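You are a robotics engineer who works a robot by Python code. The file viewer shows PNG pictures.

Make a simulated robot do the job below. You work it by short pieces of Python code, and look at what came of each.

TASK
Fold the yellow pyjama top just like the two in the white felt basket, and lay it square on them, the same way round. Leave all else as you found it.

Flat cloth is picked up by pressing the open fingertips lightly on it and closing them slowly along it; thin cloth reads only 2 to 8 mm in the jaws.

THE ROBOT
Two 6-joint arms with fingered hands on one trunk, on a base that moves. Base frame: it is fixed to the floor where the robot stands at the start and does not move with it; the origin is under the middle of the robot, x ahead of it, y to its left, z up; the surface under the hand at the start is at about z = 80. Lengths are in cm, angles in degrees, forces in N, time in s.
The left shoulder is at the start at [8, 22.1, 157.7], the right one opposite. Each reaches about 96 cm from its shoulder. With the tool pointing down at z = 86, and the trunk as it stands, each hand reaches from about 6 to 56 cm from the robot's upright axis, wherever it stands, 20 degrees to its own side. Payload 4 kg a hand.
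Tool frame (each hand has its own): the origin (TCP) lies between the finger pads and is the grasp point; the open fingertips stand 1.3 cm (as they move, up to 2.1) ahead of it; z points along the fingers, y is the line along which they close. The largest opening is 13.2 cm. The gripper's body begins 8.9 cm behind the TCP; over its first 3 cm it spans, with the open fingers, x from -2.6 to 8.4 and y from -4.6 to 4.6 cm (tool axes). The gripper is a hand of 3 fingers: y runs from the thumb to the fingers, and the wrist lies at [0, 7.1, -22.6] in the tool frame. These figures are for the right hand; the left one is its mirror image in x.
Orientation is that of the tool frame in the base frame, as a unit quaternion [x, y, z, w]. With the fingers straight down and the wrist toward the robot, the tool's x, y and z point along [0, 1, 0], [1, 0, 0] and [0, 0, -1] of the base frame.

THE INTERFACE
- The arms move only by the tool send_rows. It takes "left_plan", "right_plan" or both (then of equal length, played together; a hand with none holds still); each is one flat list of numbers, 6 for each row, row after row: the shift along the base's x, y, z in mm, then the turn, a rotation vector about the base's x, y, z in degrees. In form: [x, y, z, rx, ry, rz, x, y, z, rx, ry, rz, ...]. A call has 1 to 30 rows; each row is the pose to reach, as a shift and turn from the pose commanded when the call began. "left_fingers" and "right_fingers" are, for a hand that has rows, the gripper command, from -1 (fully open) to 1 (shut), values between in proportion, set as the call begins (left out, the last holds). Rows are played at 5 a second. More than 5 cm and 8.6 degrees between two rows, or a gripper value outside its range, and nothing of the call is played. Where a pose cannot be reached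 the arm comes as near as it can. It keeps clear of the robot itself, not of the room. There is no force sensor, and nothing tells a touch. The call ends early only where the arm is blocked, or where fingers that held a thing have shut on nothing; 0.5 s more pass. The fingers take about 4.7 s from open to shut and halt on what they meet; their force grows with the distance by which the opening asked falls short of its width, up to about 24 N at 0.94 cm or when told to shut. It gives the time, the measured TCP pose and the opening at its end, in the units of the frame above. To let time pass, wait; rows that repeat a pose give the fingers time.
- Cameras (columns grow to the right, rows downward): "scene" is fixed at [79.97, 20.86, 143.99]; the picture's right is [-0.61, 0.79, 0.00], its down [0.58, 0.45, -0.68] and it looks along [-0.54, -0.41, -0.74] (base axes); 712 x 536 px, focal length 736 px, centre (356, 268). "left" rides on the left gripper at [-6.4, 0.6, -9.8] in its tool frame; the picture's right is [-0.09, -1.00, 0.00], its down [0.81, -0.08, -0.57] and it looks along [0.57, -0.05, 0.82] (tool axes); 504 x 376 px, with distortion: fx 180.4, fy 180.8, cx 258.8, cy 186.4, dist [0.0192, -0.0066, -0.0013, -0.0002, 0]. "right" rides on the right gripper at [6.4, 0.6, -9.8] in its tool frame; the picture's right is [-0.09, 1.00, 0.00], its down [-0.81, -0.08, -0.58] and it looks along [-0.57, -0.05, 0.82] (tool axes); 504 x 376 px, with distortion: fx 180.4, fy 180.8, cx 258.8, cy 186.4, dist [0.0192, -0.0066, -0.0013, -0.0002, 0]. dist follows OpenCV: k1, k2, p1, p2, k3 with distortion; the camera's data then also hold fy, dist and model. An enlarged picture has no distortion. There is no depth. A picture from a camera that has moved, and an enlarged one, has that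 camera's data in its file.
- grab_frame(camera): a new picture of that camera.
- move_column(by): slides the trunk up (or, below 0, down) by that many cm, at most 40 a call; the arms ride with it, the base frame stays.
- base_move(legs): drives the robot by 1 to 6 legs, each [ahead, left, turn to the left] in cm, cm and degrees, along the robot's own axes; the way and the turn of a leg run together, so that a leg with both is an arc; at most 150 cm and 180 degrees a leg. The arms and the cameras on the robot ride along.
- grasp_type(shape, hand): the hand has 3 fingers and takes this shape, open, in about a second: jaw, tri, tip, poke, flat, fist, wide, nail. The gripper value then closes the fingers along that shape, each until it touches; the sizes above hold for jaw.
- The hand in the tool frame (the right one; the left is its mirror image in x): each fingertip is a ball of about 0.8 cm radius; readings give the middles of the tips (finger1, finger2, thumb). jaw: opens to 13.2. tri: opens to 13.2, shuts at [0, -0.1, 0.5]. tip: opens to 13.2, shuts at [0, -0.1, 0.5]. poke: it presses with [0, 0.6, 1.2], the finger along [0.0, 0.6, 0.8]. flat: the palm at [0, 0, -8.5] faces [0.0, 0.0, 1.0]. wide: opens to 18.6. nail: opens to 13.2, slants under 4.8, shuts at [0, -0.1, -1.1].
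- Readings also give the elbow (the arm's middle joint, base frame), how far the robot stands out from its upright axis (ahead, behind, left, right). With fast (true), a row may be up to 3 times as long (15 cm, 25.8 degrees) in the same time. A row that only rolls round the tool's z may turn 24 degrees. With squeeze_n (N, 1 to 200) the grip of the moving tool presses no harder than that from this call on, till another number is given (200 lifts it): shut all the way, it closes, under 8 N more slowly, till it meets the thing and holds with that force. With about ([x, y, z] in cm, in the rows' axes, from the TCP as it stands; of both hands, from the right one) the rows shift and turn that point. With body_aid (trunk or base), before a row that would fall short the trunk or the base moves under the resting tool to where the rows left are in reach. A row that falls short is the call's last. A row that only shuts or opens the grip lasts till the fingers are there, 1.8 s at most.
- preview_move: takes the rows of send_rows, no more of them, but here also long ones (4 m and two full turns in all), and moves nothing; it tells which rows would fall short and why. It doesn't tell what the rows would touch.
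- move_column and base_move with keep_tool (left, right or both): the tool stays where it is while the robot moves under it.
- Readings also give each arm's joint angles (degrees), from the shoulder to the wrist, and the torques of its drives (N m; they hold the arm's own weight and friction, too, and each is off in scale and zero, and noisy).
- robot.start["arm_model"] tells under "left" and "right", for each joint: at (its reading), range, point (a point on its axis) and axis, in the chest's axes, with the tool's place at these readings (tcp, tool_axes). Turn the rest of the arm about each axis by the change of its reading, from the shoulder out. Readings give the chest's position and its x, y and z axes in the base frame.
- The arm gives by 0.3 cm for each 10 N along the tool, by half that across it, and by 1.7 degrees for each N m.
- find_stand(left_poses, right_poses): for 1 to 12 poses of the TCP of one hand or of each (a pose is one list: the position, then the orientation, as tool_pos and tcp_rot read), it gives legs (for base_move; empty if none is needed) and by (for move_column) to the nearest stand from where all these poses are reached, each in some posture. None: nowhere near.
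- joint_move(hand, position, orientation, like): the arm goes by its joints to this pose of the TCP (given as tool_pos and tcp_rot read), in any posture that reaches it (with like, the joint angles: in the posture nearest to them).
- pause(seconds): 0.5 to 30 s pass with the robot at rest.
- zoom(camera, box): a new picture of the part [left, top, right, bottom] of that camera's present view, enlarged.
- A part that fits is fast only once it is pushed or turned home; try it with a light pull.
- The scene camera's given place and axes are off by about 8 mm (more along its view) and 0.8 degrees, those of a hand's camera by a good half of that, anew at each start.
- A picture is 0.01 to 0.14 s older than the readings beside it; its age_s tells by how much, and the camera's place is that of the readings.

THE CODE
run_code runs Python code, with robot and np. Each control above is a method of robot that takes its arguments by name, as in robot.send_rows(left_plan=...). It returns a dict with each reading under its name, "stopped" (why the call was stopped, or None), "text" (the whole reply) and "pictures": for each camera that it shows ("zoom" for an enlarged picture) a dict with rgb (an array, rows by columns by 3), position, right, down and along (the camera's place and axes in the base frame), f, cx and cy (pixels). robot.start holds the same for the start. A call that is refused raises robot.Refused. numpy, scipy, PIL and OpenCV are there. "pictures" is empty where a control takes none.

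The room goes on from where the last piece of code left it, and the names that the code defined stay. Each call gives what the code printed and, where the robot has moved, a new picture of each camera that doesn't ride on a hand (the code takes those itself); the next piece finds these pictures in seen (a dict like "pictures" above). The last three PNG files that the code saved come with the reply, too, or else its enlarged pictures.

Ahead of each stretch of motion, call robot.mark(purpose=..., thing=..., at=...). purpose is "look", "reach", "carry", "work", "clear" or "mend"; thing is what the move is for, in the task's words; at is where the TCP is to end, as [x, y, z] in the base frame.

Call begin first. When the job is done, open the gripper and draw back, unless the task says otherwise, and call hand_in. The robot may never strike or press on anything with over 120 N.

Request:
begin()

```text
The code runs in /workdir/runs/start0.
t: 0.0
left_tool_pos: [55.73, 17.31, 92.03]
left_tcp_rot: [0.707, 0.707, -0.001, -0.001]
left_gripper_width: 13.18
left_shape: jaw
left_fingertips: [[-1.16, 7.45, 0.52], [1.28, 7.48, 0.5], [0.0, -7.49, 0.42]]
left_joint angles: [-5.0, 31.3, 0.0, 43.1, 3.5, -114.2, 5.3]
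left_joint torques: [-0.01, 18.85, 0.13, 5.01, 0.02, -0.59, 0.05]
left_elbow: [30.7, 20.1, 127.6]
right_tool_pos: [52.5, -21.38, 89.86]
right_tcp_rot: [0.707, 0.707, -0.001, -0.001]
right_gripper_width: 13.18
right_shape: jaw
right_fingertips: [[1.15, 7.37, 0.56], [-1.19, 7.37, 0.53], [0.03, -7.53, 0.38]]
right_joint angles: [-0.8, 24.9, 0.0, 49.8, 0.5, -114.6, 0.9]
right_joint torques: [0.05, 15.45, -0.11, 5.83, 0.1, -0.39, 0.05]
right_elbow: [27.3, -21.8, 125.3]
trunk travel left (down, up): [-82.9, 1.1]
robot x, y, heading: [-0.16, -0.02, 0.0]
stands out: [69.0, 29.0, 30.0, 29.0]
chest position: [0.49, -0.02, 157.65]
chest axes: [[1.0, 0.0, -0.0031], [0.0, 1.0, 0.0001], [0.0031, -0.0001, 1.0]]
at 0 s; pictures: scene
```

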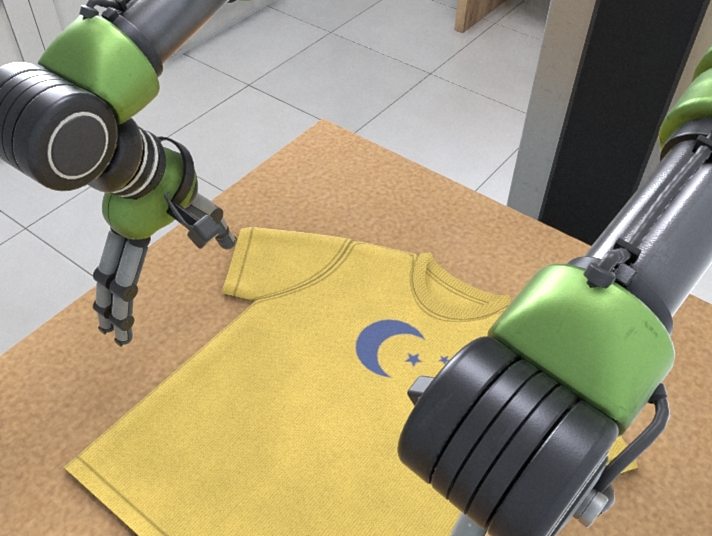

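```python
from PIL import Image
import json
def save(p,name,scale=1):
    im=Image.fromarray(np.asarray(p['rgb']).astype(np.uint8))
    if scale!=1: im=im.resize((int(im.width*scale),int(im.height*scale)),Image.LANCZOS)
    im.save(name)
P={}
for c in ['left','right','scene']:
    r=robot.grab_frame(camera=c)
    P[c]=r['pictures'][c]
    print({k:(v if k!='rgb' else v.shape) for k,v in P[c].items()})
save(P['left'],'l.png',2);save(P['right'],'r.png',2)
print(robot.start.keys())
print(robot.start['arm_model'])
print(robot.start['text'])
```

```text
{'position': array([ 56.41,  10.9 , 101.89]), 'right': array([-9.959e-01, -9.100e-02, -5.000e-04]), 'down': array([-0.0748,  0.8149,  0.5747]), 'along': array([-0.0519,  0.5724, -0.8184]), 'f': 180.4, 'cx': 258.8, 'cy': 186.4, 'fy': 180.8, 'dist': array([ 0.0192, -0.0066, -0.0013, -0.0002,  0.    ]), 'model': 'radial', 'age_s': 0.05, 'rgb': (376, 504, 3)}
{'position': array([ 53.06, -14.97,  99.68]), 'right': array([ 9.956e-01, -9.430e-02,  4.000e-04]), 'down': array([-0.0773, -0.8139,  0.5758]), 'along': array([-0.0539, -0.5733, -0.8176]), 'f': 180.4, 'cx': 258.8, 'cy': 186.4, 'fy': 180.8, 'dist': array([ 0.0192, -0.0066, -0.0013, -0.0002,  0.    ]), 'model': 'radial', 'age_s': 0.024, 'rgb': (376, 504, 3)}
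{'position': array([ 79.97,  20.86, 143.99]), 'right': array([-0.6085,  0.7936,  0.    ]), 'down': array([ 0.5839,  0.4477, -0.6772]), 'along': array([-0.5374, -0.4121, -0.7358]), 'f': 736.3, 'cx': 356.0, 'cy': 268.0, 'age_s': 0.062, 'rgb': (536, 712, 3)}
dict_keys(['stopped', 'text', 't', 'left_tool_pos', 'left_tcp_rot', 'left_gripper_width', 'left_shape', 'left_fingertips', 'left_joint angles', 'left_joint torques', 'left_elbow', 'right_tool_pos', 'right_tcp_rot', 'right_gripper_width', 'right_shape', 'right_fingertips', 'right_joint angles', 'right_joint torques', 'right_elbow', 'trunk travel left (down, up)', 'robot x, y, heading', 'stands out', 'chest position', 'chest axes', 'pictures', 'arm_model'])
{'left': {'at': [-4.99, 31.34, 0.0, 43.12, 3.51, -114.18, 5.26], 'range': [[-107.0, 107.0], [-66.0, 124.0], [0.0, 0.0], [2.0, 147.0], [-164.0, 164.0], [-115.0, 115.0], [-172.0, 172.0]], 'point': [[7.48, 22.1, 10.4], [7.51, 22.1, 0.04], [13.37, 21.59, -9.56], [30.26, 20.12, -29.95], [39.77, 19.29, -36.51], [62.11, 17.34, -42.67], [57.64, 17.34, -48.06]], 'axis': [[-0.0031, 0.0001, 1.0], [-0.087, -0.9962, -0.0002], [0.0, 0.0, 0.0], [-0.087, -0.9962, -0.0002], [-0.9606, 0.0838, 0.265], [-0.0706, -0.9958, 0.0589], [0.6387, 0.0002, 0.7695]], 'slides': [False, False, False, False, False, False, False], 'tcp': [55.16, 17.34, -65.27], 'tool_axes': [[0.0001, 1.0, -0.0003], [1.0, -0.0001, 0.0053], [0.0053, -0.0003, -1.0]]}, 'right': {'at': [-0.82, 24.94, 0.0, 49.82, 0.54, -114.64, 0.89], 'range': [[-107.0, 107.0], [-66.0, 124.0], [0.0, 0.0], [2.0, 147.0], [-164.0, 164.0], [-115.0, 115.0], [-172.0, 172.0]], 'point': [[7.48, -22.06, 10.4], [7.51, -22.07, 0.04], [12.28, -22.0, -10.15], [26.86, -21.79, -32.3], [36.44, -21.66, -38.81], [58.9, -21.34, -44.86], [54.42, -21.34, -50.24]],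 'axis': [[0.0031, -0.0001, -1.0], [0.0143, -0.9999, 0.0002], [0.0, 0.0, 0.0], [0.0143, -0.9999, 0.0002], [0.9655, 0.0138, -0.2599], [0.0119, -0.9999, -0.009], [-0.6389, -0.0007, -0.7693]], 'slides': [False, False, False, False, False, False, False], 'tcp': [51.94, -21.36, -67.45], 'tool_axes': [[0.0001, 1.0, -0.0009], [1.0, -0.0001, 0.005], [0.005, -0.0009, -1.0]]}}
t: 0.0
left_tool_pos: [55.73, 17.31, 92.03]
left_tcp_rot: [0.707, 0.707, -0.001, -0.001]
left_gripper_width: 13.18
left_shape: jaw
left_fingertips: [[-1.16, 7.45, 0.52], [1.28, 7.48, 0.5], [0.0, -7.49, 0.42]]
left_joint angles: [-5.0, 31.3, 0.0, 43.1, 3.5, -114.2, 5.3]
left_joint torques: [-0.01, 18.85, 0.13, 5.01, 0.02, -0.59, 0.05]
left_elbow: [30.7, 20.1, 127.6]
right_tool_pos: [52.5, -21.38, 89.86]
right_tcp_rot: [0.707, 0.707, -0.001, -0.001]
right_gripper_width: 13.18
right_shape: jaw
right_fingertips: [[1.15, 7.37, 0.56], [-1.19, 7.37, 0.53], [0.03, -7.53, 0.38]]
right_joint angles: [-0.8, 24.9, 0.0, 49.8, 0.5, -114.6, 0.9]
right_joint torques: [0.05, 15.45, -0.11, 5.83, 0.1, -0.39, 0.05]
right_elbow: [27.3, -21.8, 125.3]
trunk travel left (down, up): [-82.9, 1.1]
robot x, y, heading: [-0.16, -0.02, 0.0]
stands out: [69.0, 29.0, 30.0, 29.0]
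chest position: [0.49, -0.02, 157.65]
chest axes: [[1.0, 0.0, -0.0031], [0.0, 1.0, 0.0001], [0.0031, -0.0001, 1.0]]
at 0 s; pictures: l.png, r.png
```

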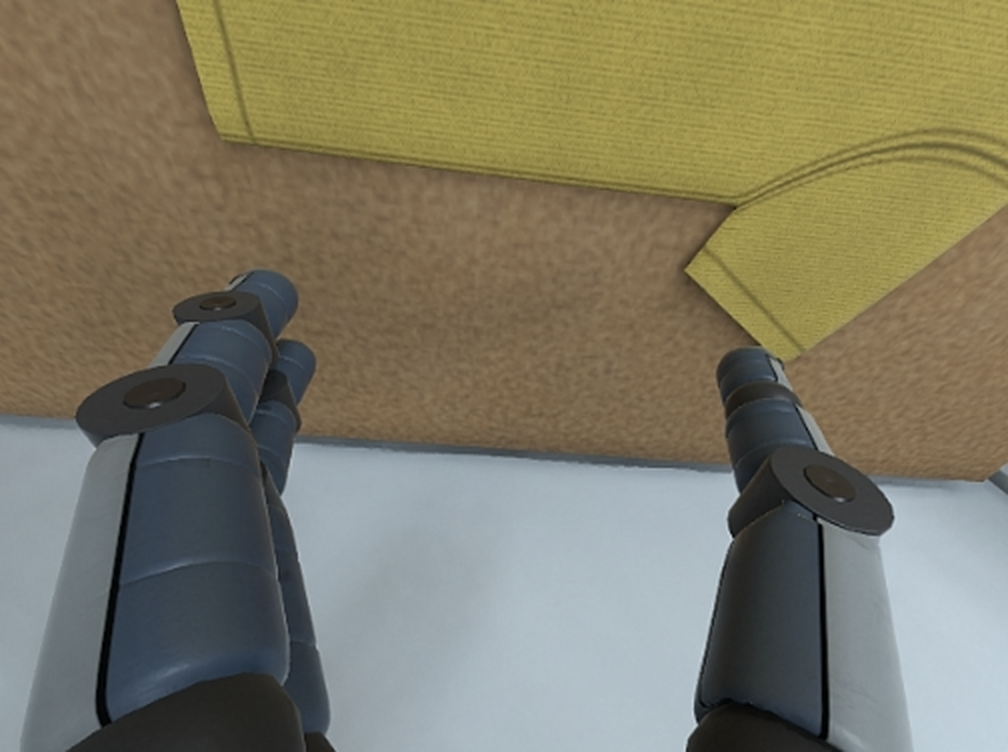

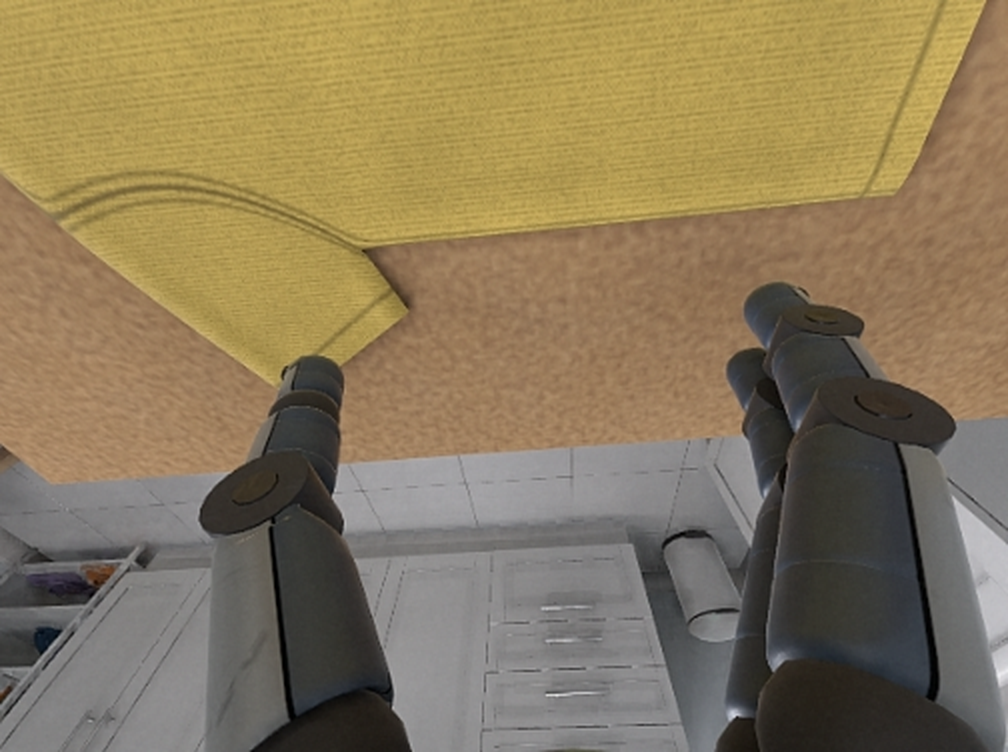

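```python
import cv2
def proj(p,X):
    X=np.asarray(X,float); d=X-np.asarray(p['position'])
    x=d@np.asarray(p['right']);y=d@np.asarray(p['down']);z=d@np.asarray(p['along'])
    zz=np.where(z>1e-3,z,np.nan)
    x=x/zz;y=y/zz
    if 'dist' in p and p['dist'] is not None:
        k1,k2,p1,p2,k3=p['dist'];r2=x*x+y*y
        r2=np.where(r2<4.5,r2,np.nan)
        f=1+k1*r2+k2*r2**2+k3*r2**3
        x,y=x*f+2*p1*x*y+p2*(r2+2*x*x),y*f+p1*(r2+2*y*y)+2*p2*x*y
    return np.stack([p['cx']+p['f']*x,p['cy']+p.get('fy',p['f'])*y],-1)
def ray(p,u,v):
    if 'dist' in p and p['dist'] is not None:
        K=np.array([[p['f'],0,p['cx']],[0,p.get('fy',p['f']),p['cy']],[0,0,1]])
        x,y=cv2.undistortPointsIter(np.array([[[u,v]]],float),K,np.array(p['dist']),None,None,(3,100,1e-9))[0,0]
    else: x,y=(u-p['cx'])/p['f'],(v-p['cy'])/p.get('fy',p['f'])
    d=x*np.asarray(p['right'])+y*np.asarray(p['down'])+np.asarray(p['along'])
    return np.asarray(p['position'],float),d/np.linalg.norm(d)
def hit(p,u,v,z=80):
    o,d=ray(p,u,v);return o+d*(z-o[2])/d[2]
def tri(obs):
    A=np.zeros((3,3));b=np.zeros(3);R=[]
    for p,u,v in obs:
        o,d=ray(p,u,v);M=np.eye(3)-np.outer(d,d);A+=M;b+=M@o;R.append((o,M))
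    X=np.linalg.solve(A,b);return X,[round(float(np.linalg.norm(M@(X-o))),2) for o,M in R]
def ortho(p,z=80,xr=(10,90),yr=(-50,50),s=10,grid=True,step=5):
    xs=np.arange(xr[1],xr[0],-1/s);ys=np.arange(yr[1],yr[0],-1/s)
    X,Y=np.meshgrid(xs,ys,indexing='ij')
    uv=proj(p,np.stack([X,Y,np.full_like(X,z)],-1));uv=np.nan_to_num(uv,nan=-99).astype(np.float32)
    im=cv2.remap(np.ascontiguousarray(p['rgb']).astype(np.uint8),uv[...,0],uv[...,1],cv2.INTER_CUBIC)
    if grid:
        ov=im.copy()
        for x in range(int(np.ceil(xr[0]/step)*step),int(xr[1])+1,step):
            r=int(round((xr[1]-x)*s));cv2.line(ov,(0,r),(im.shape[1],r),(0,255,255),1)
        for y in range(int(np.ceil(yr[0]/step)*step),int(yr[1])+1,step):
            c=int(round((yr[1]-y)*s));cv2.line(ov,(c,0),(c,im.shape[0]),(0,255,255),1)
        im=cv2.addWeighted(im,.75,ov,.25,0)
        for x in range(int(np.ceil(xr[0]/step)*step),int(xr[1])+1,step):
            cv2.putText(im,str(x),(2,int((xr[1]-x)*s)+4),0,.4,(255,0,0),1)
        for y in range(int(np.ceil(yr[0]/step)*step),int(yr[1])+1,step):
            cv2.putText(im,str(y),(int((yr[1]-y)*s)-8,12),0,.4,(255,0,0),1)
    return im
P0=dict(P)
for c in P: Image.fromarray(ortho(P[c],yr=(-55,55),s=9)).save(c+'_o.png')
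print(tri([(P['scene'],66,467),(P['right'],895/2,194/2)]))
print(tri([(P['scene'],255,301),(P['right'],362/2,248/2)]))
print(tri([(P['scene'],223,294),(P['right'],409/2,311/2)]))
print(tri([(P['scene'],322,120),(P['right'],48/2,484/2)]))
```

```text
(array([ 70.32705574, -19.94588135,  81.23882856]), [0.37, 0.37])
(array([ 45.56281575, -19.26166402,  82.61637131]), [0.13, 0.13])
(array([ 46.90802942, -22.65075006,  82.59957553]), [0.21, 0.21])
(array([ 15.03632521, -34.78908308,  81.7725766 ]), [0.19, 0.19])
at 0 s; pictures: left_o.png, right_o.png, scene_o.png
```

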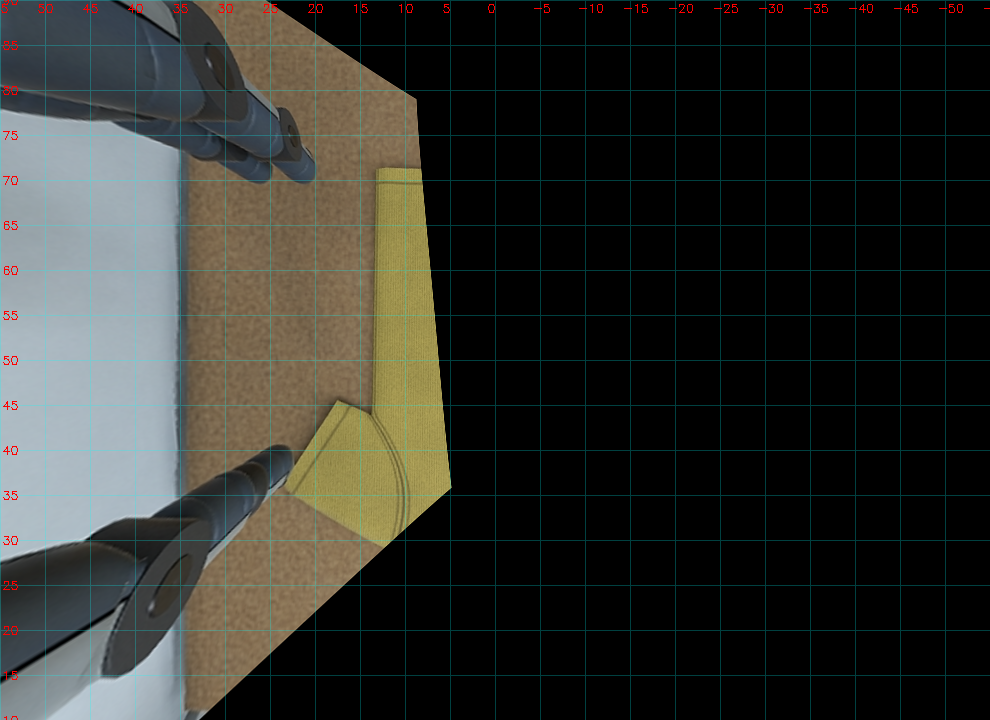

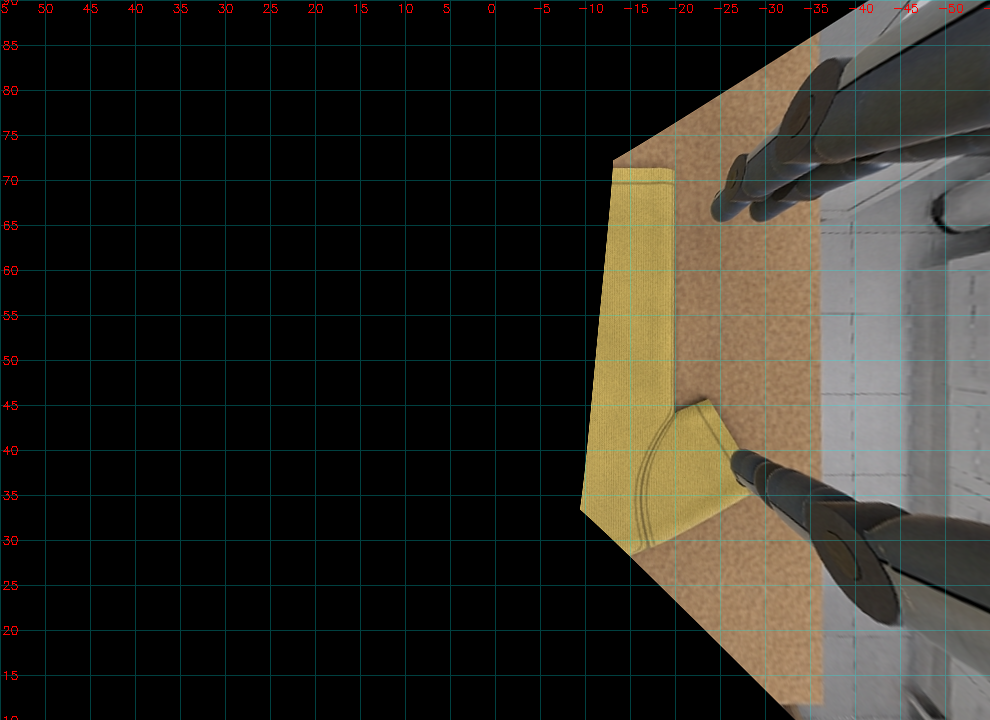

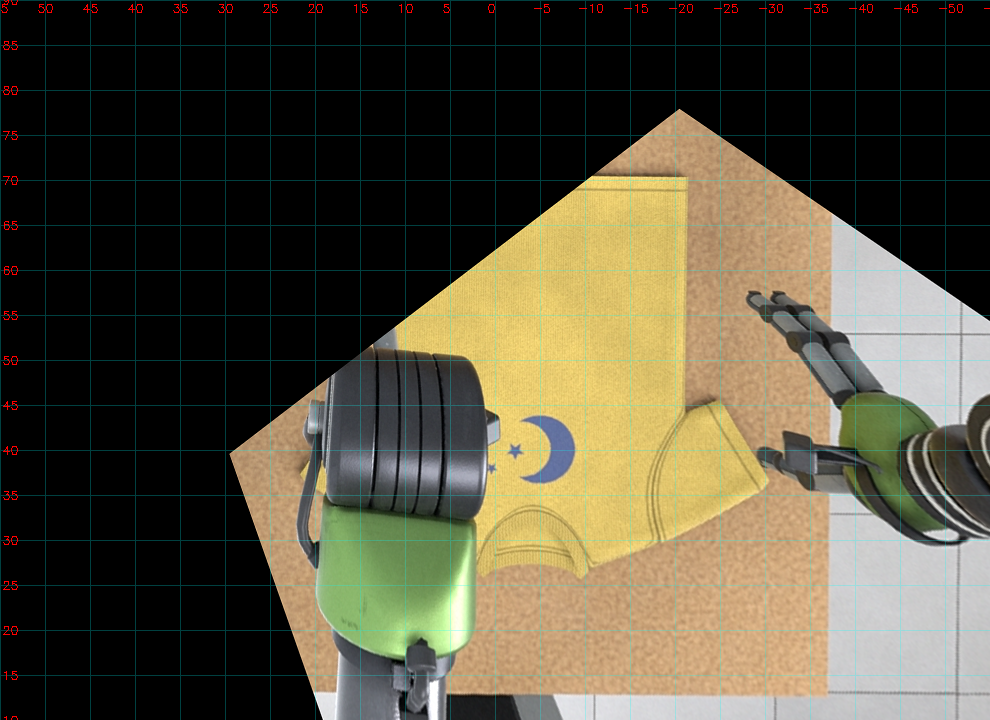

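```python
a=robot.zoom(camera='left',box=[0,150,504,376])['pictures']['zoom'];save(a,'a.png')
b=robot.zoom(camera='right',box=[250,190,504,376])['pictures']['zoom'];save(b,'b.png')
c=robot.zoom(camera='right',box=[0,190,250,376])['pictures']['zoom'];save(c,'c.png')
print(a['rgb'].shape)
```

```text
(376, 504, 3)
at 0 s; pictures: a.png, b.png, c.png
```

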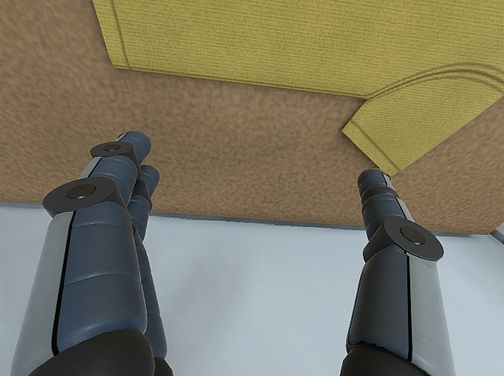

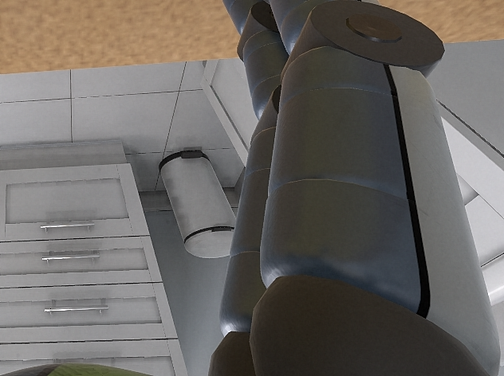

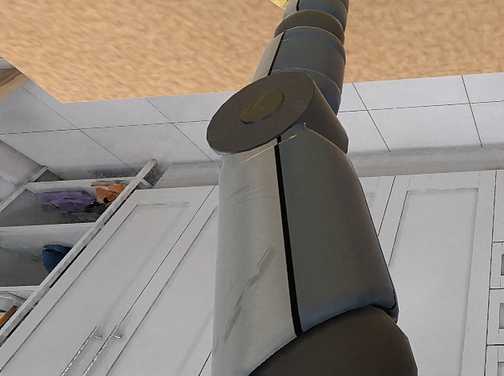

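```python
from scipy.spatial.transform import Rotation as Ro, Slerp
from scipy.optimize import least_squares
S=dict(robot.start)
AM=robot.start['arm_model']
def fk(h,q,S_=None,full=False):
    S_=S_ or S
    m=AM[h];R=np.eye(3);t=np.zeros(3);pts=[]
    for i in range(7):
        a=np.array(m['axis'][i]);p=np.array(m['point'][i])
        pts.append(R@p+t)
        if np.linalg.norm(a)<.5: continue
        Ri=Ro.from_rotvec(a/np.linalg.norm(a)*np.radians(q[i]-m['at'][i])).as_matrix()
        t=t+R@(p-Ri@p);R=R@Ri
    C=np.array(S_['chest axes']).T;c=np.array(S_['chest position'])
    pos=C@(R@np.array(m['tcp'])+t)+c;Rt=C@R@np.array(m['tool_axes']).T
    if full: return pos,Rt,[C@p+c for p in pts]
    return pos,Rt
def ik(h,pos,Rt,q0,S_=None):
    m=AM[h];idx=[0,1,3,4,5,6];rg=np.array(m['range'])[idx]
    def f(x):
        q=np.zeros(7);q[idx]=x;p,R=fk(h,q,S_)
        return np.r_[p-pos,Ro.from_matrix(R@Rt.T).as_rotvec()*20]
    x0=np.clip(np.array(q0)[idx],rg[:,0]+.01,rg[:,1]-.01)
    r=least_squares(f,x0,bounds=(rg[:,0],rg[:,1]));q=np.zeros(7);q[idx]=r.x
    return q,float(np.linalg.norm(r.fun))
R0=np.array([[0,1,0],[1,0,0],[0,0,-1.]]).T
def Rz(a): return Ro.from_euler('z',a,degrees=True).as_matrix()
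def Ry(a): return Ro.from_euler('y',a,degrees=True).as_matrix()
def Rx(a): return Ro.from_euler('x',a,degrees=True).as_matrix()
np.set_printoptions(precision=2,suppress=True,linewidth=160)
for h in ['left','right']: print(fk(h,S[h+'_joint angles'])[0],S[h+'_tool_pos'])
for yaw in [0,30,60,90,120,150,180,-30,-60,-90]:
    for pos in [(55,-15,110),(70,-18,81),(30,-18,81)]:
        q,e=ik('right',np.array(pos),Rz(yaw)@R0,S['right_joint angles'])
        print(yaw,pos,q,round(e,2))
```

```text
[55.38 17.33 92.17] [55.73, 17.31, 92.03]
[ 52.18 -21.41  89.99] [52.5, -21.38, 89.86]
0 (55, -15, 110) [  -8.08    9.62    0.     96.14    7.56 -115.     13.2 ] 12.28
0 (70, -18, 81) [ -3.47  43.09   0.    12.12   2.22 -74.44   2.45] 11.21
0 (30, -18, 81) [  -8.01   -7.12    0.     74.94    5.38 -107.47    7.77] 0.0
30 (55, -15, 110) [ -10.07   10.96    0.     95.37  -18.21 -115.    -31.98] 11.37
30 (70, -18, 81) [ -5.85  42.86   0.    12.12 -15.32 -72.49 -16.95] 10.91
30 (30, -18, 81) [ -15.17   -7.45    0.     75.27   -9.89 -106.62  -14.32] 0.0
60 (55, -15, 110) [ -13.57   15.4     0.     93.09  -36.2  -115.    -67.09] 6.93
60 (70, -18, 81) [ -7.78  42.07   0.    12.13 -31.63 -65.62 -35.42] 9.9
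60 (30, -18, 81) [ -21.8    -9.88    0.     77.54  -23.82 -100.13  -35.53] 0.0
90 (55, -15, 110) [ -16.64   18.27    0.     93.21  -43.41 -115.    -92.15] 0.79
90 (70, -18, 81) [ -8.79  40.93   0.    12.12 -45.82 -54.59 -52.58] 8.37
90 (30, -18, 81) [-26.89 -13.97   0.    81.09 -35.   -88.27 -55.29] 0.0
120 (55, -15, 110) [ -16.9    13.79    0.    100.15  -39.5  -100.24 -115.24] 0.0
120 (70, -18, 81) [ -8.57  39.7    0.    12.13 -57.34 -40.16 -69.15] 6.66
120 (30, -18, 81) [-28.94 -18.95   0.    84.91 -42.77 -71.15 -74.75] 0.0
150 (55, -15, 110) [ -14.56    9.19    0.    106.34  -26.9   -85.23 -140.55] 0.0
150 (70, -18, 81) [ -6.93  38.72   0.    12.13 -63.9  -22.89 -88.39] 5.24
150 (30, -18, 81) [-25.65 -23.66   0.    88.01 -44.84 -48.8  -98.52] 0.0
180 (55, -15, 110) [ -4.32   5.55   0.   110.02   6.9  -74.44 172.  ] 5.09
180 (70, -18, 81) [ -2.95  38.69   0.    10.96  10.3   -4.19 172.  ] 4.68
180 (30, -18, 81) [ -2.61 -27.1    0.    89.42  11.24 -21.97 172.  ] 2.34
-30 (55, -15, 110) [  -5.18   13.59    0.     93.88   29.89 -115.     53.66] 9.15
-30 (70, -18, 81) [ -1.15  42.71   0.    12.12  19.57 -71.19  21.71] 10.72
-30 (30, -18, 81) [  -1.13   -8.94    0.     76.68   19.91 -102.64   29.36] 0.0
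-60 (55, -15, 110) [  -1.63   17.28    0.     92.76   41.5  -115.     82.16] 3.52
-60 (70, -18, 81) [  0.59  41.81   0.    12.12  35.41 -63.2   39.84] 9.55
-60 (30, -18, 81) [  4.55 -12.6    0.    79.93  31.99 -92.36  49.52] 0.0
-90 (55, -15, 110) [  -0.02   16.1     0.     96.9    42.35 -107.41  105.28] 0.0
-90 (70, -18, 81) [  1.32  40.62   0.    12.12  49.   -51.26  56.73] 7.94
-90 (30, -18, 81) [  7.72 -17.41   0.    83.78  40.85 -76.82  68.81] 0.0
at 0 s; pictures: none, as the robot has not moved
```

```python
CMD={h:(np.array(S[h+'_tool_pos'],float),Ro.from_quat(S[h+'_tcp_rot']).as_matrix()) for h in ['left','right']}
LOG=[]
def upd(r):
    for k,v in r.items():
        if k not in('pictures',): S[k]=v
    LOG.append({k:v for k,v in r.items() if k!='pictures'})
def cur(h): return np.array(S[h+'_tool_pos'],float),Ro.from_quat(S[h+'_tcp_rot']).as_matrix()
def rows_of(h,poses,base=None):
    p0,Rr=base or CMD[h];out=[]
    for p,R in poses:
        out+=list((np.array(p)-p0)*10)+list(np.degrees(Ro.from_matrix(R@Rr.T).as_rotvec()))
    return [float(round(x,3)) for x in out]
def show():
    for h in ['left','right']:
        p,R=cur(h)
        print(h,p,'cmd',CMD[h][0],'roterr %.1f'%np.degrees(Ro.from_matrix(R@CMD[h][1].T).magnitude()),'w',S[h+'_gripper_width'],'q',S[h+'_joint angles'],'tq',S[h+'_joint torques'])
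    print('t',S['t'],'stopped',S['stopped'],'base',S['robot x, y, heading'],'chest',S['chest position'])
def play(left=None,right=None,lf=None,rf=None,preview=False,**kw):
    a=dict(kw)
    if left is not None:
        a['left_plan']=rows_of('left',left)
        if lf is not None and not preview:a['left_fingers']=lf
    if right is not None:
        a['right_plan']=rows_of('right',right)
        if rf is not None and not preview:a['right_fingers']=rf
    if preview:
        r=robot.preview_move(**a);print(r['text']);return r
    r=robot.send_rows(**a);upd(r)
    for h,ps in(('left',left),('right',right)):
        if ps is not None:
            CMD[h]=(np.array(ps[-1][0],float),ps[-1][1])
    if r['stopped']: print('STOPPED',r['stopped'],r['text'])
    return r
def ease(n):
    t=np.arange(1,n+1)/n
    return .5*t+.5*(t*t*(3-2*t))
def line(a,b,n,e=True):
    sl=Slerp([0,1],Ro.from_matrix([a[1],b[1]]))
    ts=ease(n) if e else np.arange(1,n+1)/n
    return [(np.array(a[0])*(1-t)+np.array(b[0])*t,sl(min(t,1)).as_matrix()) for t in ts]
def grab(c): return robot.grab_frame(camera=c)['pictures'][c]
tgt=(np.array([56,-14,110.]),Ry(-18)@Rz(85)@R0)
pl=line(CMD['right'],tgt,14)
print(ik('right',*tgt,S['right_joint angles']))
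r=play(right=pl,preview=True)
```

```text
(array([ -19.98,   11.71,    0.  ,  101.4 ,  -44.85, -109.59,  -75.58]), 6.455101726366004e-10)
right hand would fall short: row 1, 2, 3, 4, 5, 6, 7, 8, 9, 10, 11, 12, 13, 14 (row 1: joint 5 at its end (1 is at the shoulder); short by 0.3 cm and 1.0 degrees; another posture of the arm reaches the last pose; with body_aid the robot looks for a place from which the rows are in reach)
right fingertips at the last pose, as now bent (base frame): [[55.5, -6.5, 109.5], [57.8, -6.7, 110.2], [55.4, -21.5, 109.5]]
at 0 s; pictures: scene
```

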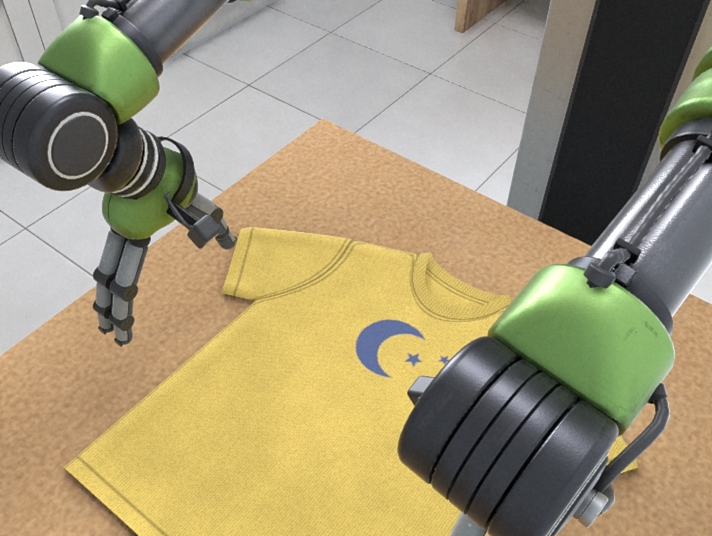

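```python
def jline(h,tgt,n,q0=None,bulge=None):
    q0=np.array(S[h+'_joint angles']) if q0 is None else q0
    q1,e=ik(h,*tgt,q0)
    assert e<.05,(q1,e)
    pa,Ra=fk(h,q0);dp=CMD[h][0]-pa;dR=Ro.from_matrix(CMD[h][1]@Ra.T).as_rotvec()
    out=[]
    for t in ease(n):
        q=q0+(q1-q0)*t
        if bulge is not None:q=q+np.array(bulge)*np.sin(np.pi*t)
        p,R=fk(h,q);out.append((p+dp*(1-t),Ro.from_rotvec(dR*(1-t)).as_matrix()@R))
    return out,q1
def steps(h,pl):
    a=[CMD[h]]+list(pl)
    return max(np.linalg.norm(a[i+1][0]-a[i][0]) for i in range(len(pl))),max(np.degrees(Ro.from_matrix(a[i+1][1]@a[i][1].T).magnitude()) for i in range(len(pl)))
tgt=(np.array([54,-14,108.]),Ry(-20)@Rz(88)@R0)
pl,q1=jline('right',tgt,15,bulge=[0,0,0,0,0,3,0]);print(q1,steps('right',pl));print(np.array([p for p,R in pl]))
r=play(right=pl,preview=True)
```

```text
[ -21.47    6.51    0.    104.03  -45.36 -105.4   -73.91] (np.float64(1.8182108347195907), np.float64(8.052122214382143))
[[ 53.22 -21.01  90.17]
 [ 54.1  -20.5   90.66]
 [ 55.04 -19.86  91.34]
 [ 55.96 -19.11  92.25]
 [ 56.75 -18.28  93.39]
 [ 57.35 -17.41  94.72]
 [ 57.7  -16.56  96.22]
 [ 57.77 -15.79  97.84]
 [ 57.58 -15.13  99.53]
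 [ 57.16 -14.63 101.22]
 [ 56.58 -14.27 102.88]
 [ 55.9  -14.06 104.43]
 [ 55.2  -13.97 105.84]
 [ 54.55 -13.96 107.05]
 [ 54.   -14.   108.  ]]
every row is in reach
right fingertips at the last pose, as now bent (base frame): [[53.2, -6.5, 107.3], [55.4, -6.6, 108.1], [53.8, -21.5, 107.6]]
at 0 s; pictures: scene
```

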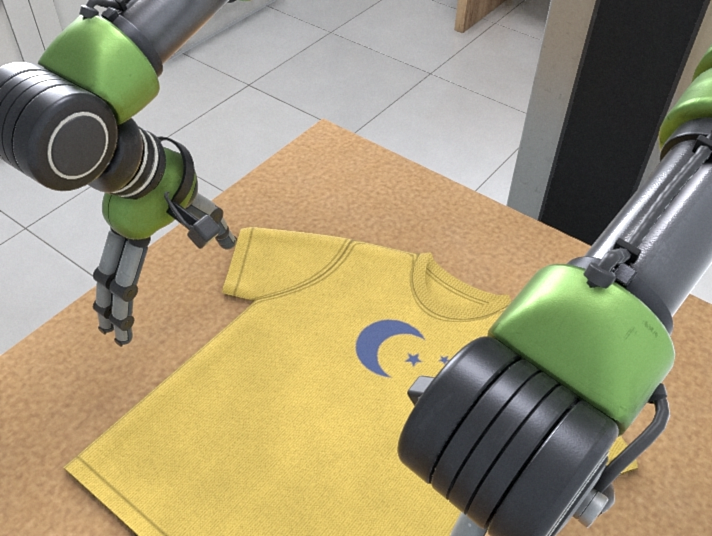

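```python
robot.mark(purpose='look',thing='white felt basket',at=[54,-14,108])
r=play(right=pl);show()
P1=grab('right');save(P1,'r.png',2)
```

```text
left [55.73 17.34 92.03] cmd [55.73 17.31 92.03] roterr 0.0 w 13.18 q [-5.0, 31.6, 0.0, 42.7, 3.5, -114.1, 5.2] tq [-0.01, 18.44, 0.07, 5.19, 0.0, -0.57, 0.06]
right [ 53.94 -13.98 108.04] cmd [ 54. -14. 108.] roterr 0.3 w 13.18 q [-21.7, 6.2, 0.0, 104.8, -45.5, -106.0, -74.0] tq [-0.42, 10.38, 0.13, 6.99, -0.45, 0.15, 0.11]
t 4.0 stopped None base [-0.16, -0.02, 0.0] chest [0.42, 0.02, 157.65]
at 4 s; pictures: scene, r.png
```

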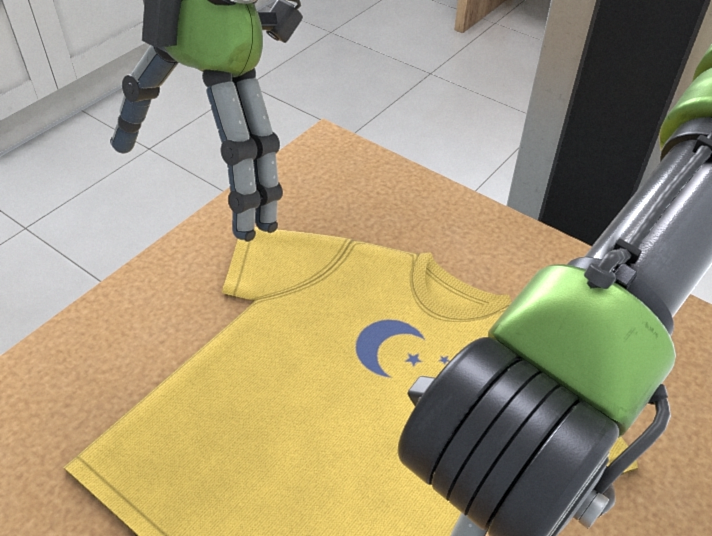

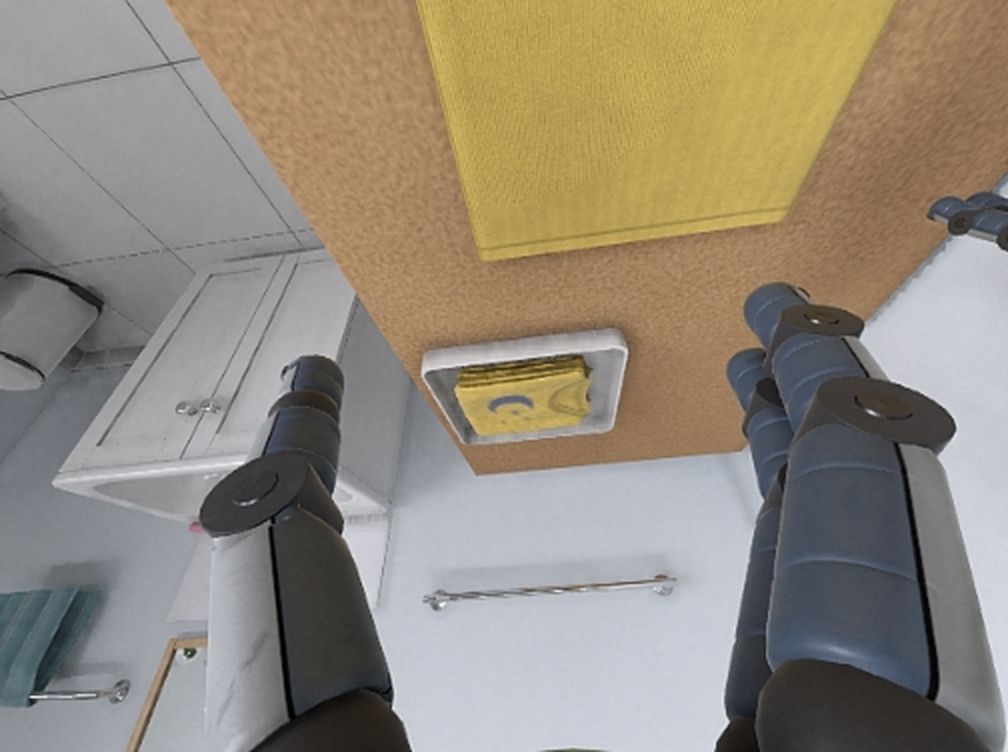

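```python
Z1=robot.zoom(camera='right',box=[205,150,320,236])['pictures']['zoom']
im=Image.fromarray(Z1['rgb']).rotate(180).resize((1260,940),Image.LANCZOS);im.save('a.png')
Z2=robot.zoom(camera='right',box=[220,165,304,228])['pictures']['zoom']
im=Image.fromarray(Z2['rgb']).rotate(180).resize((1260,940),Image.LANCZOS);im.save('b.png')
Image.fromarray(ortho(P1,xr=(40,150),yr=(-55,55),s=9)).save('c.png')
print({k:v for k,v in Z2.items() if k!='rgb'})
```

```text
{'position': array([ 44.6 , -13.13, 115.11]), 'right': array([0.12, 0.99, 0.04]), 'down': array([ 0.57, -0.11,  0.82]), 'along': array([ 0.81, -0.08, -0.57]), 'f': 1080.3, 'cx': 232.8, 'cy': 127.9, 'age_s': 0.045}
at 4 s; pictures: a.png, b.png, c.png
```

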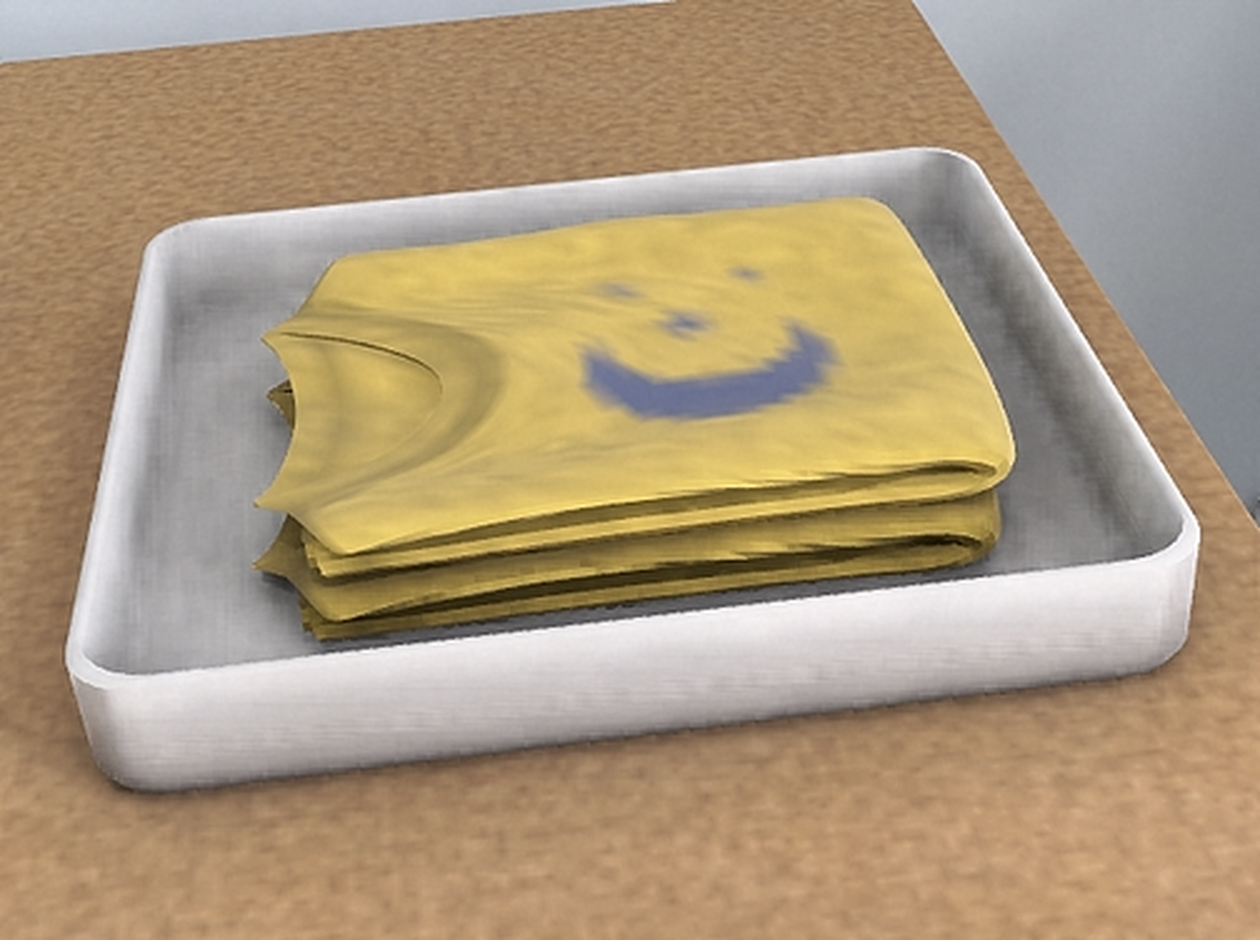

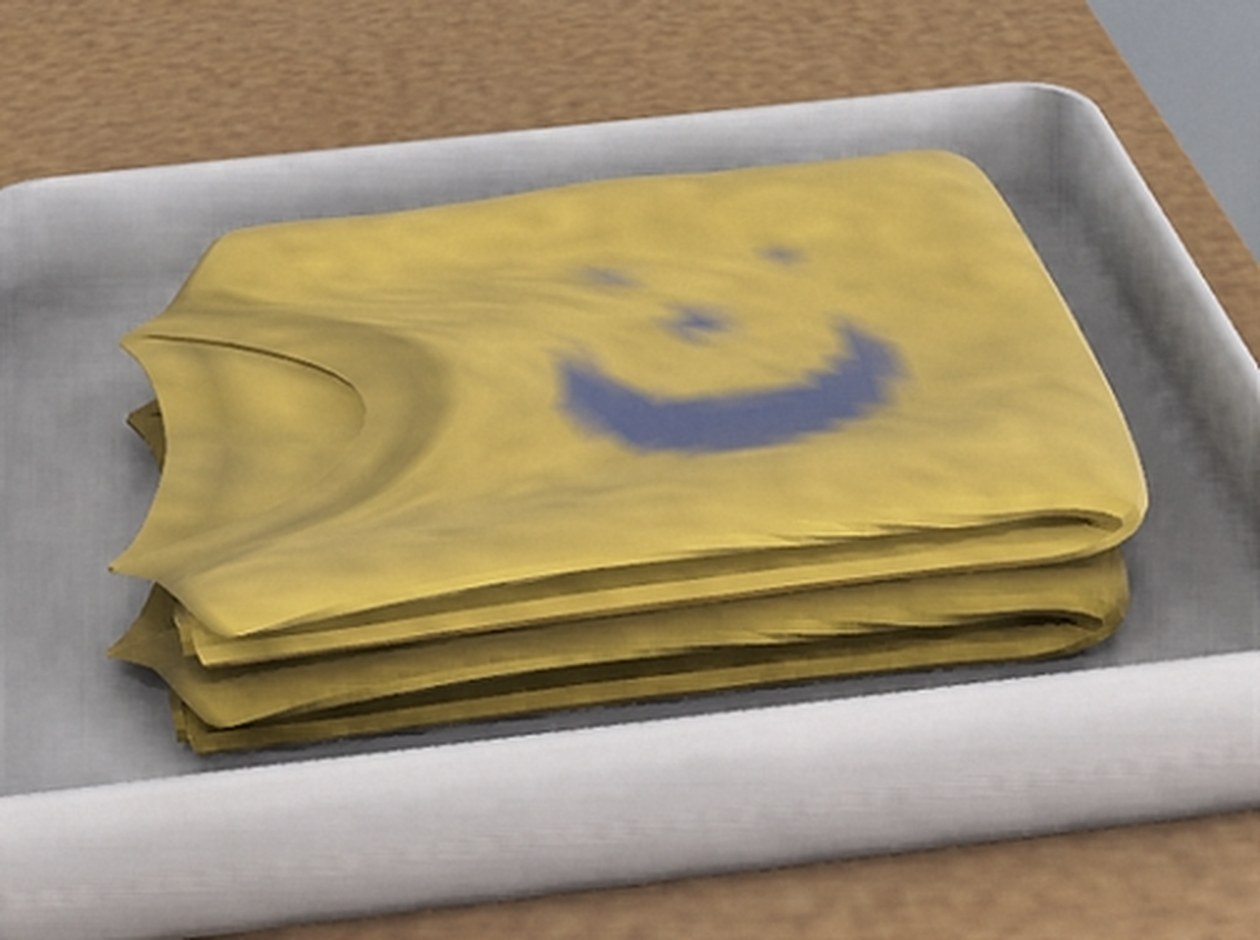

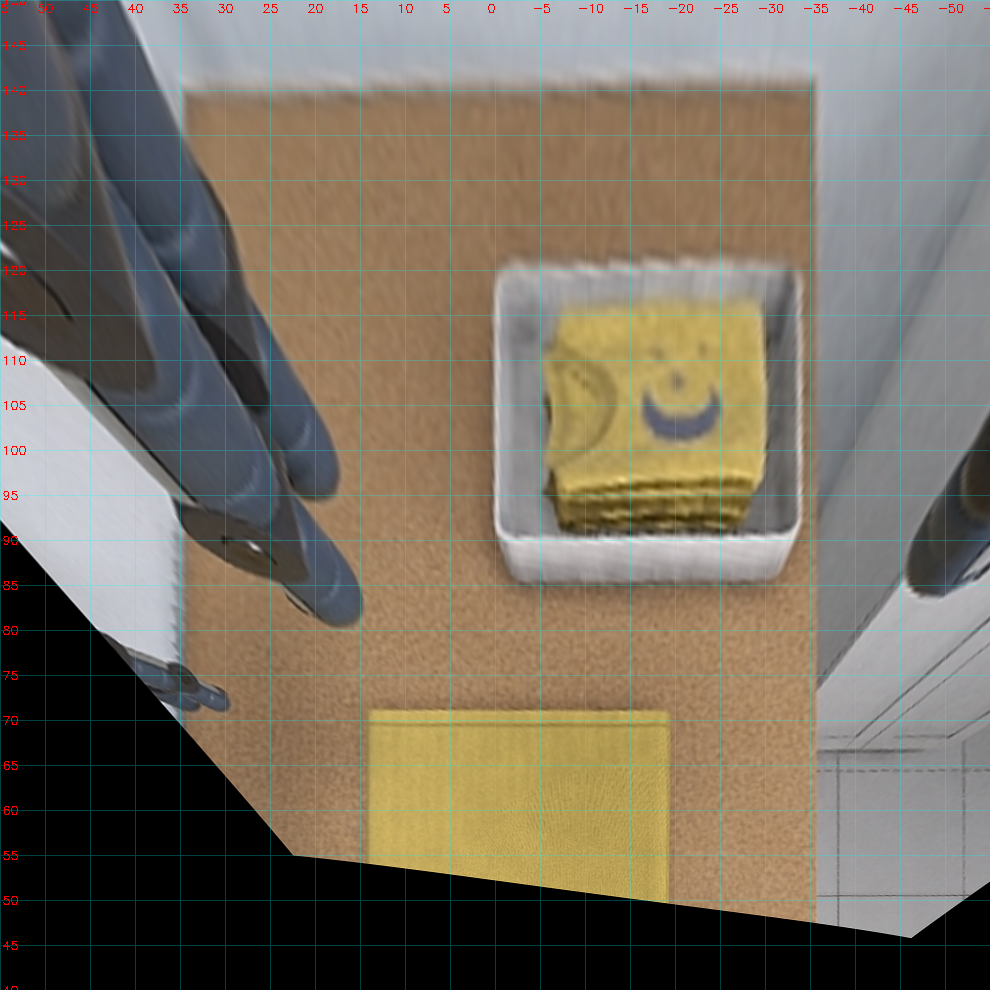

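```python
Image.fromarray(ortho(P1,z=0,xr=(-100,200),yr=(-220,40),s=3,step=20)).save('a.png')
o1=ortho(P0['right'],z=0,xr=(-200,200),yr=(-240,40),s=2.5,step=20)
o2=ortho(seen['scene'],z=0,xr=(-200,200),yr=(-240,40),s=2.5,step=20)
Image.fromarray(np.hstack([o1,o2])).save('b.png')
o=[ortho(Z1,z=z,xr=(80,120),yr=(-37,3),s=16) for z in (83,84.5)]
Image.fromarray(np.hstack(o)).save('c.png')
```

```text
at 4 s; pictures: a.png, b.png, c.png
```

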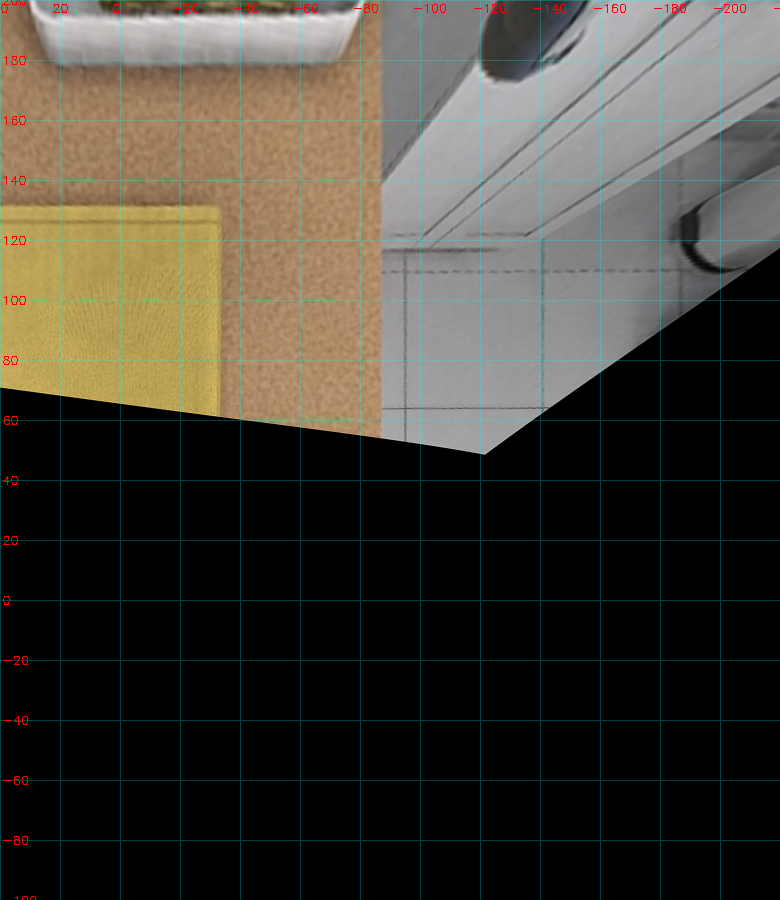

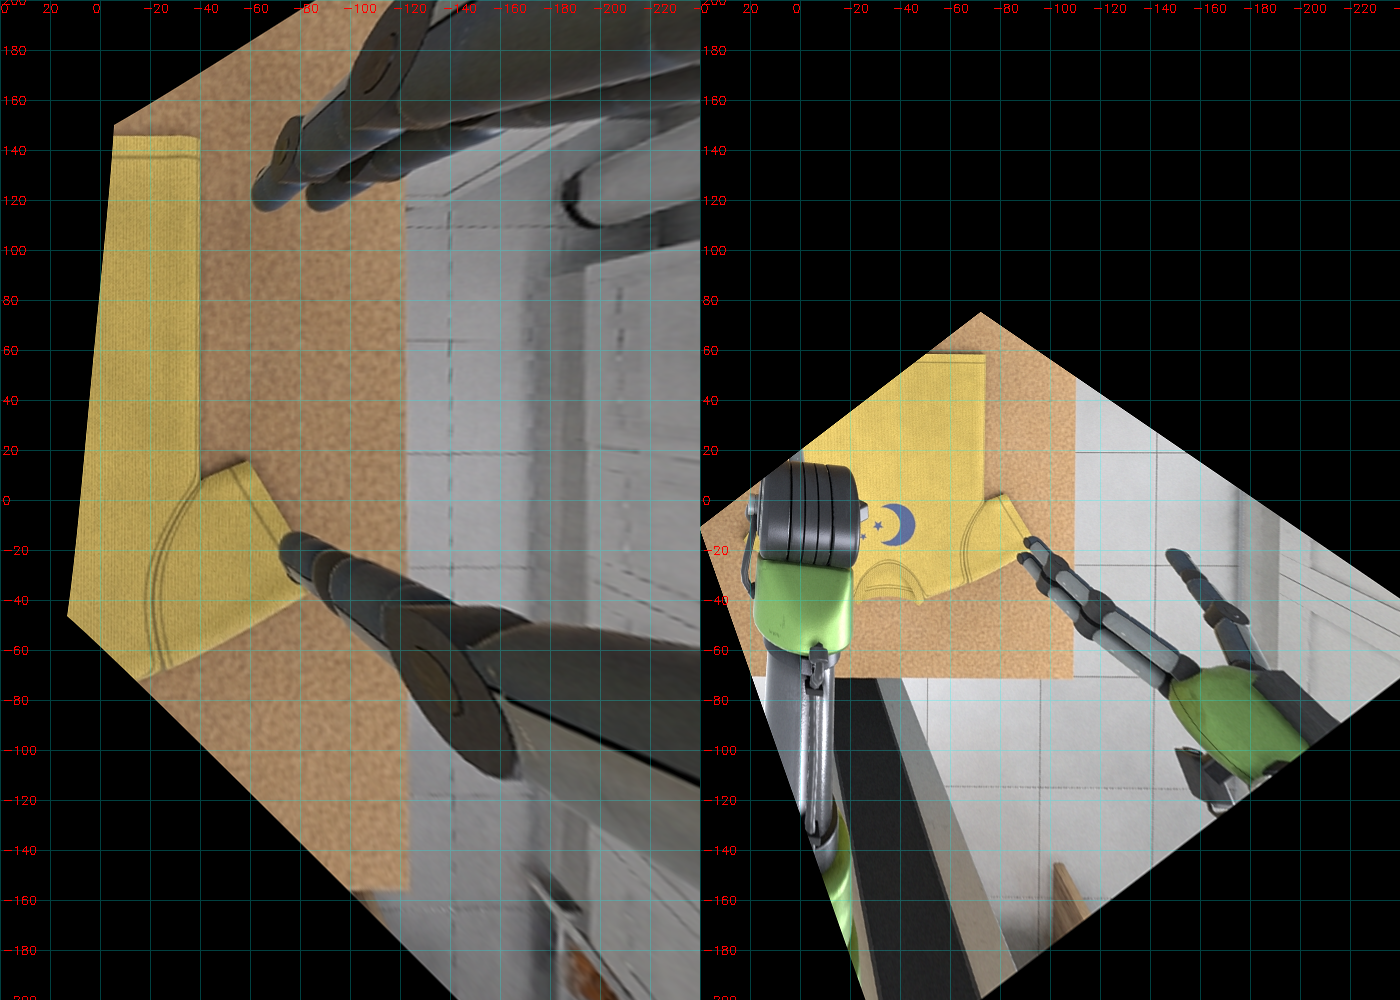

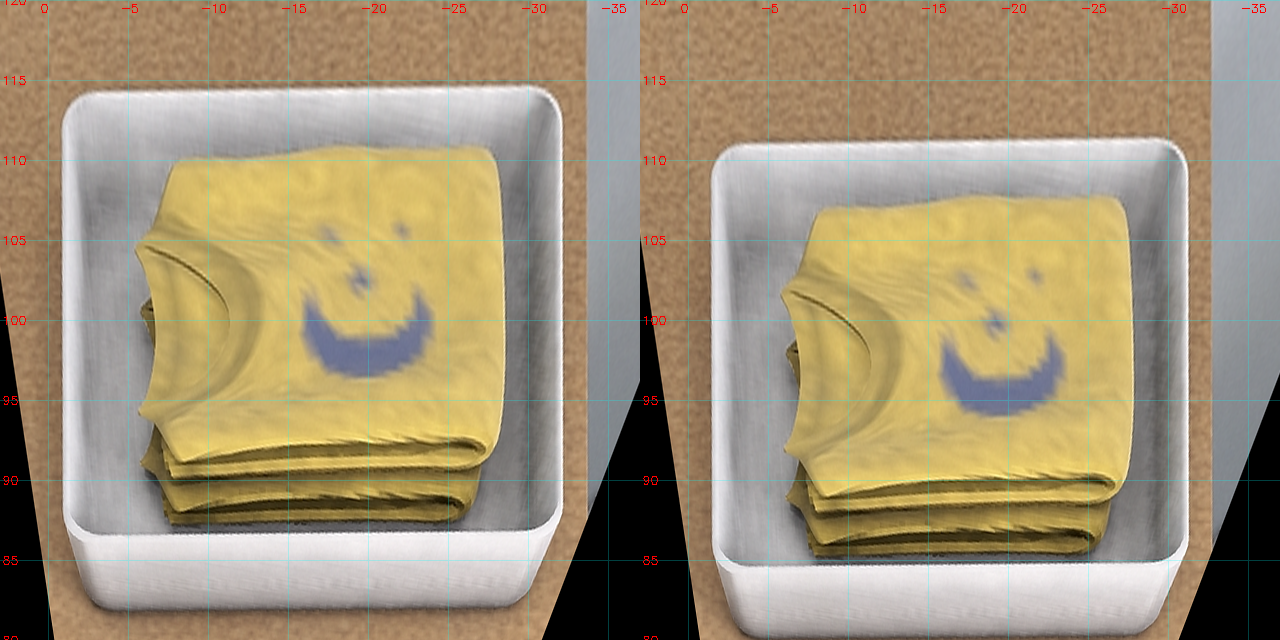

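```python
a=robot.zoom(camera='scene',box=[395,235,535,340])['pictures']['zoom']
b=robot.zoom(camera='scene',box=[200,210,340,315])['pictures']['zoom']
Image.fromarray(np.hstack([a['rgb'],b['rgb']])).save('a.png')
c=robot.zoom(camera='right',box=[268,172,304,199])['pictures']['zoom']
Image.fromarray(c['rgb']).rotate(180).resize((1260,940),Image.LANCZOS).save('b.png')
d=robot.zoom(camera='left',box=[320,60,480,190])['pictures']['zoom'];save(d,'c.png',2)
```

```text
at 4 s; pictures: a.png, b.png, c.png
```

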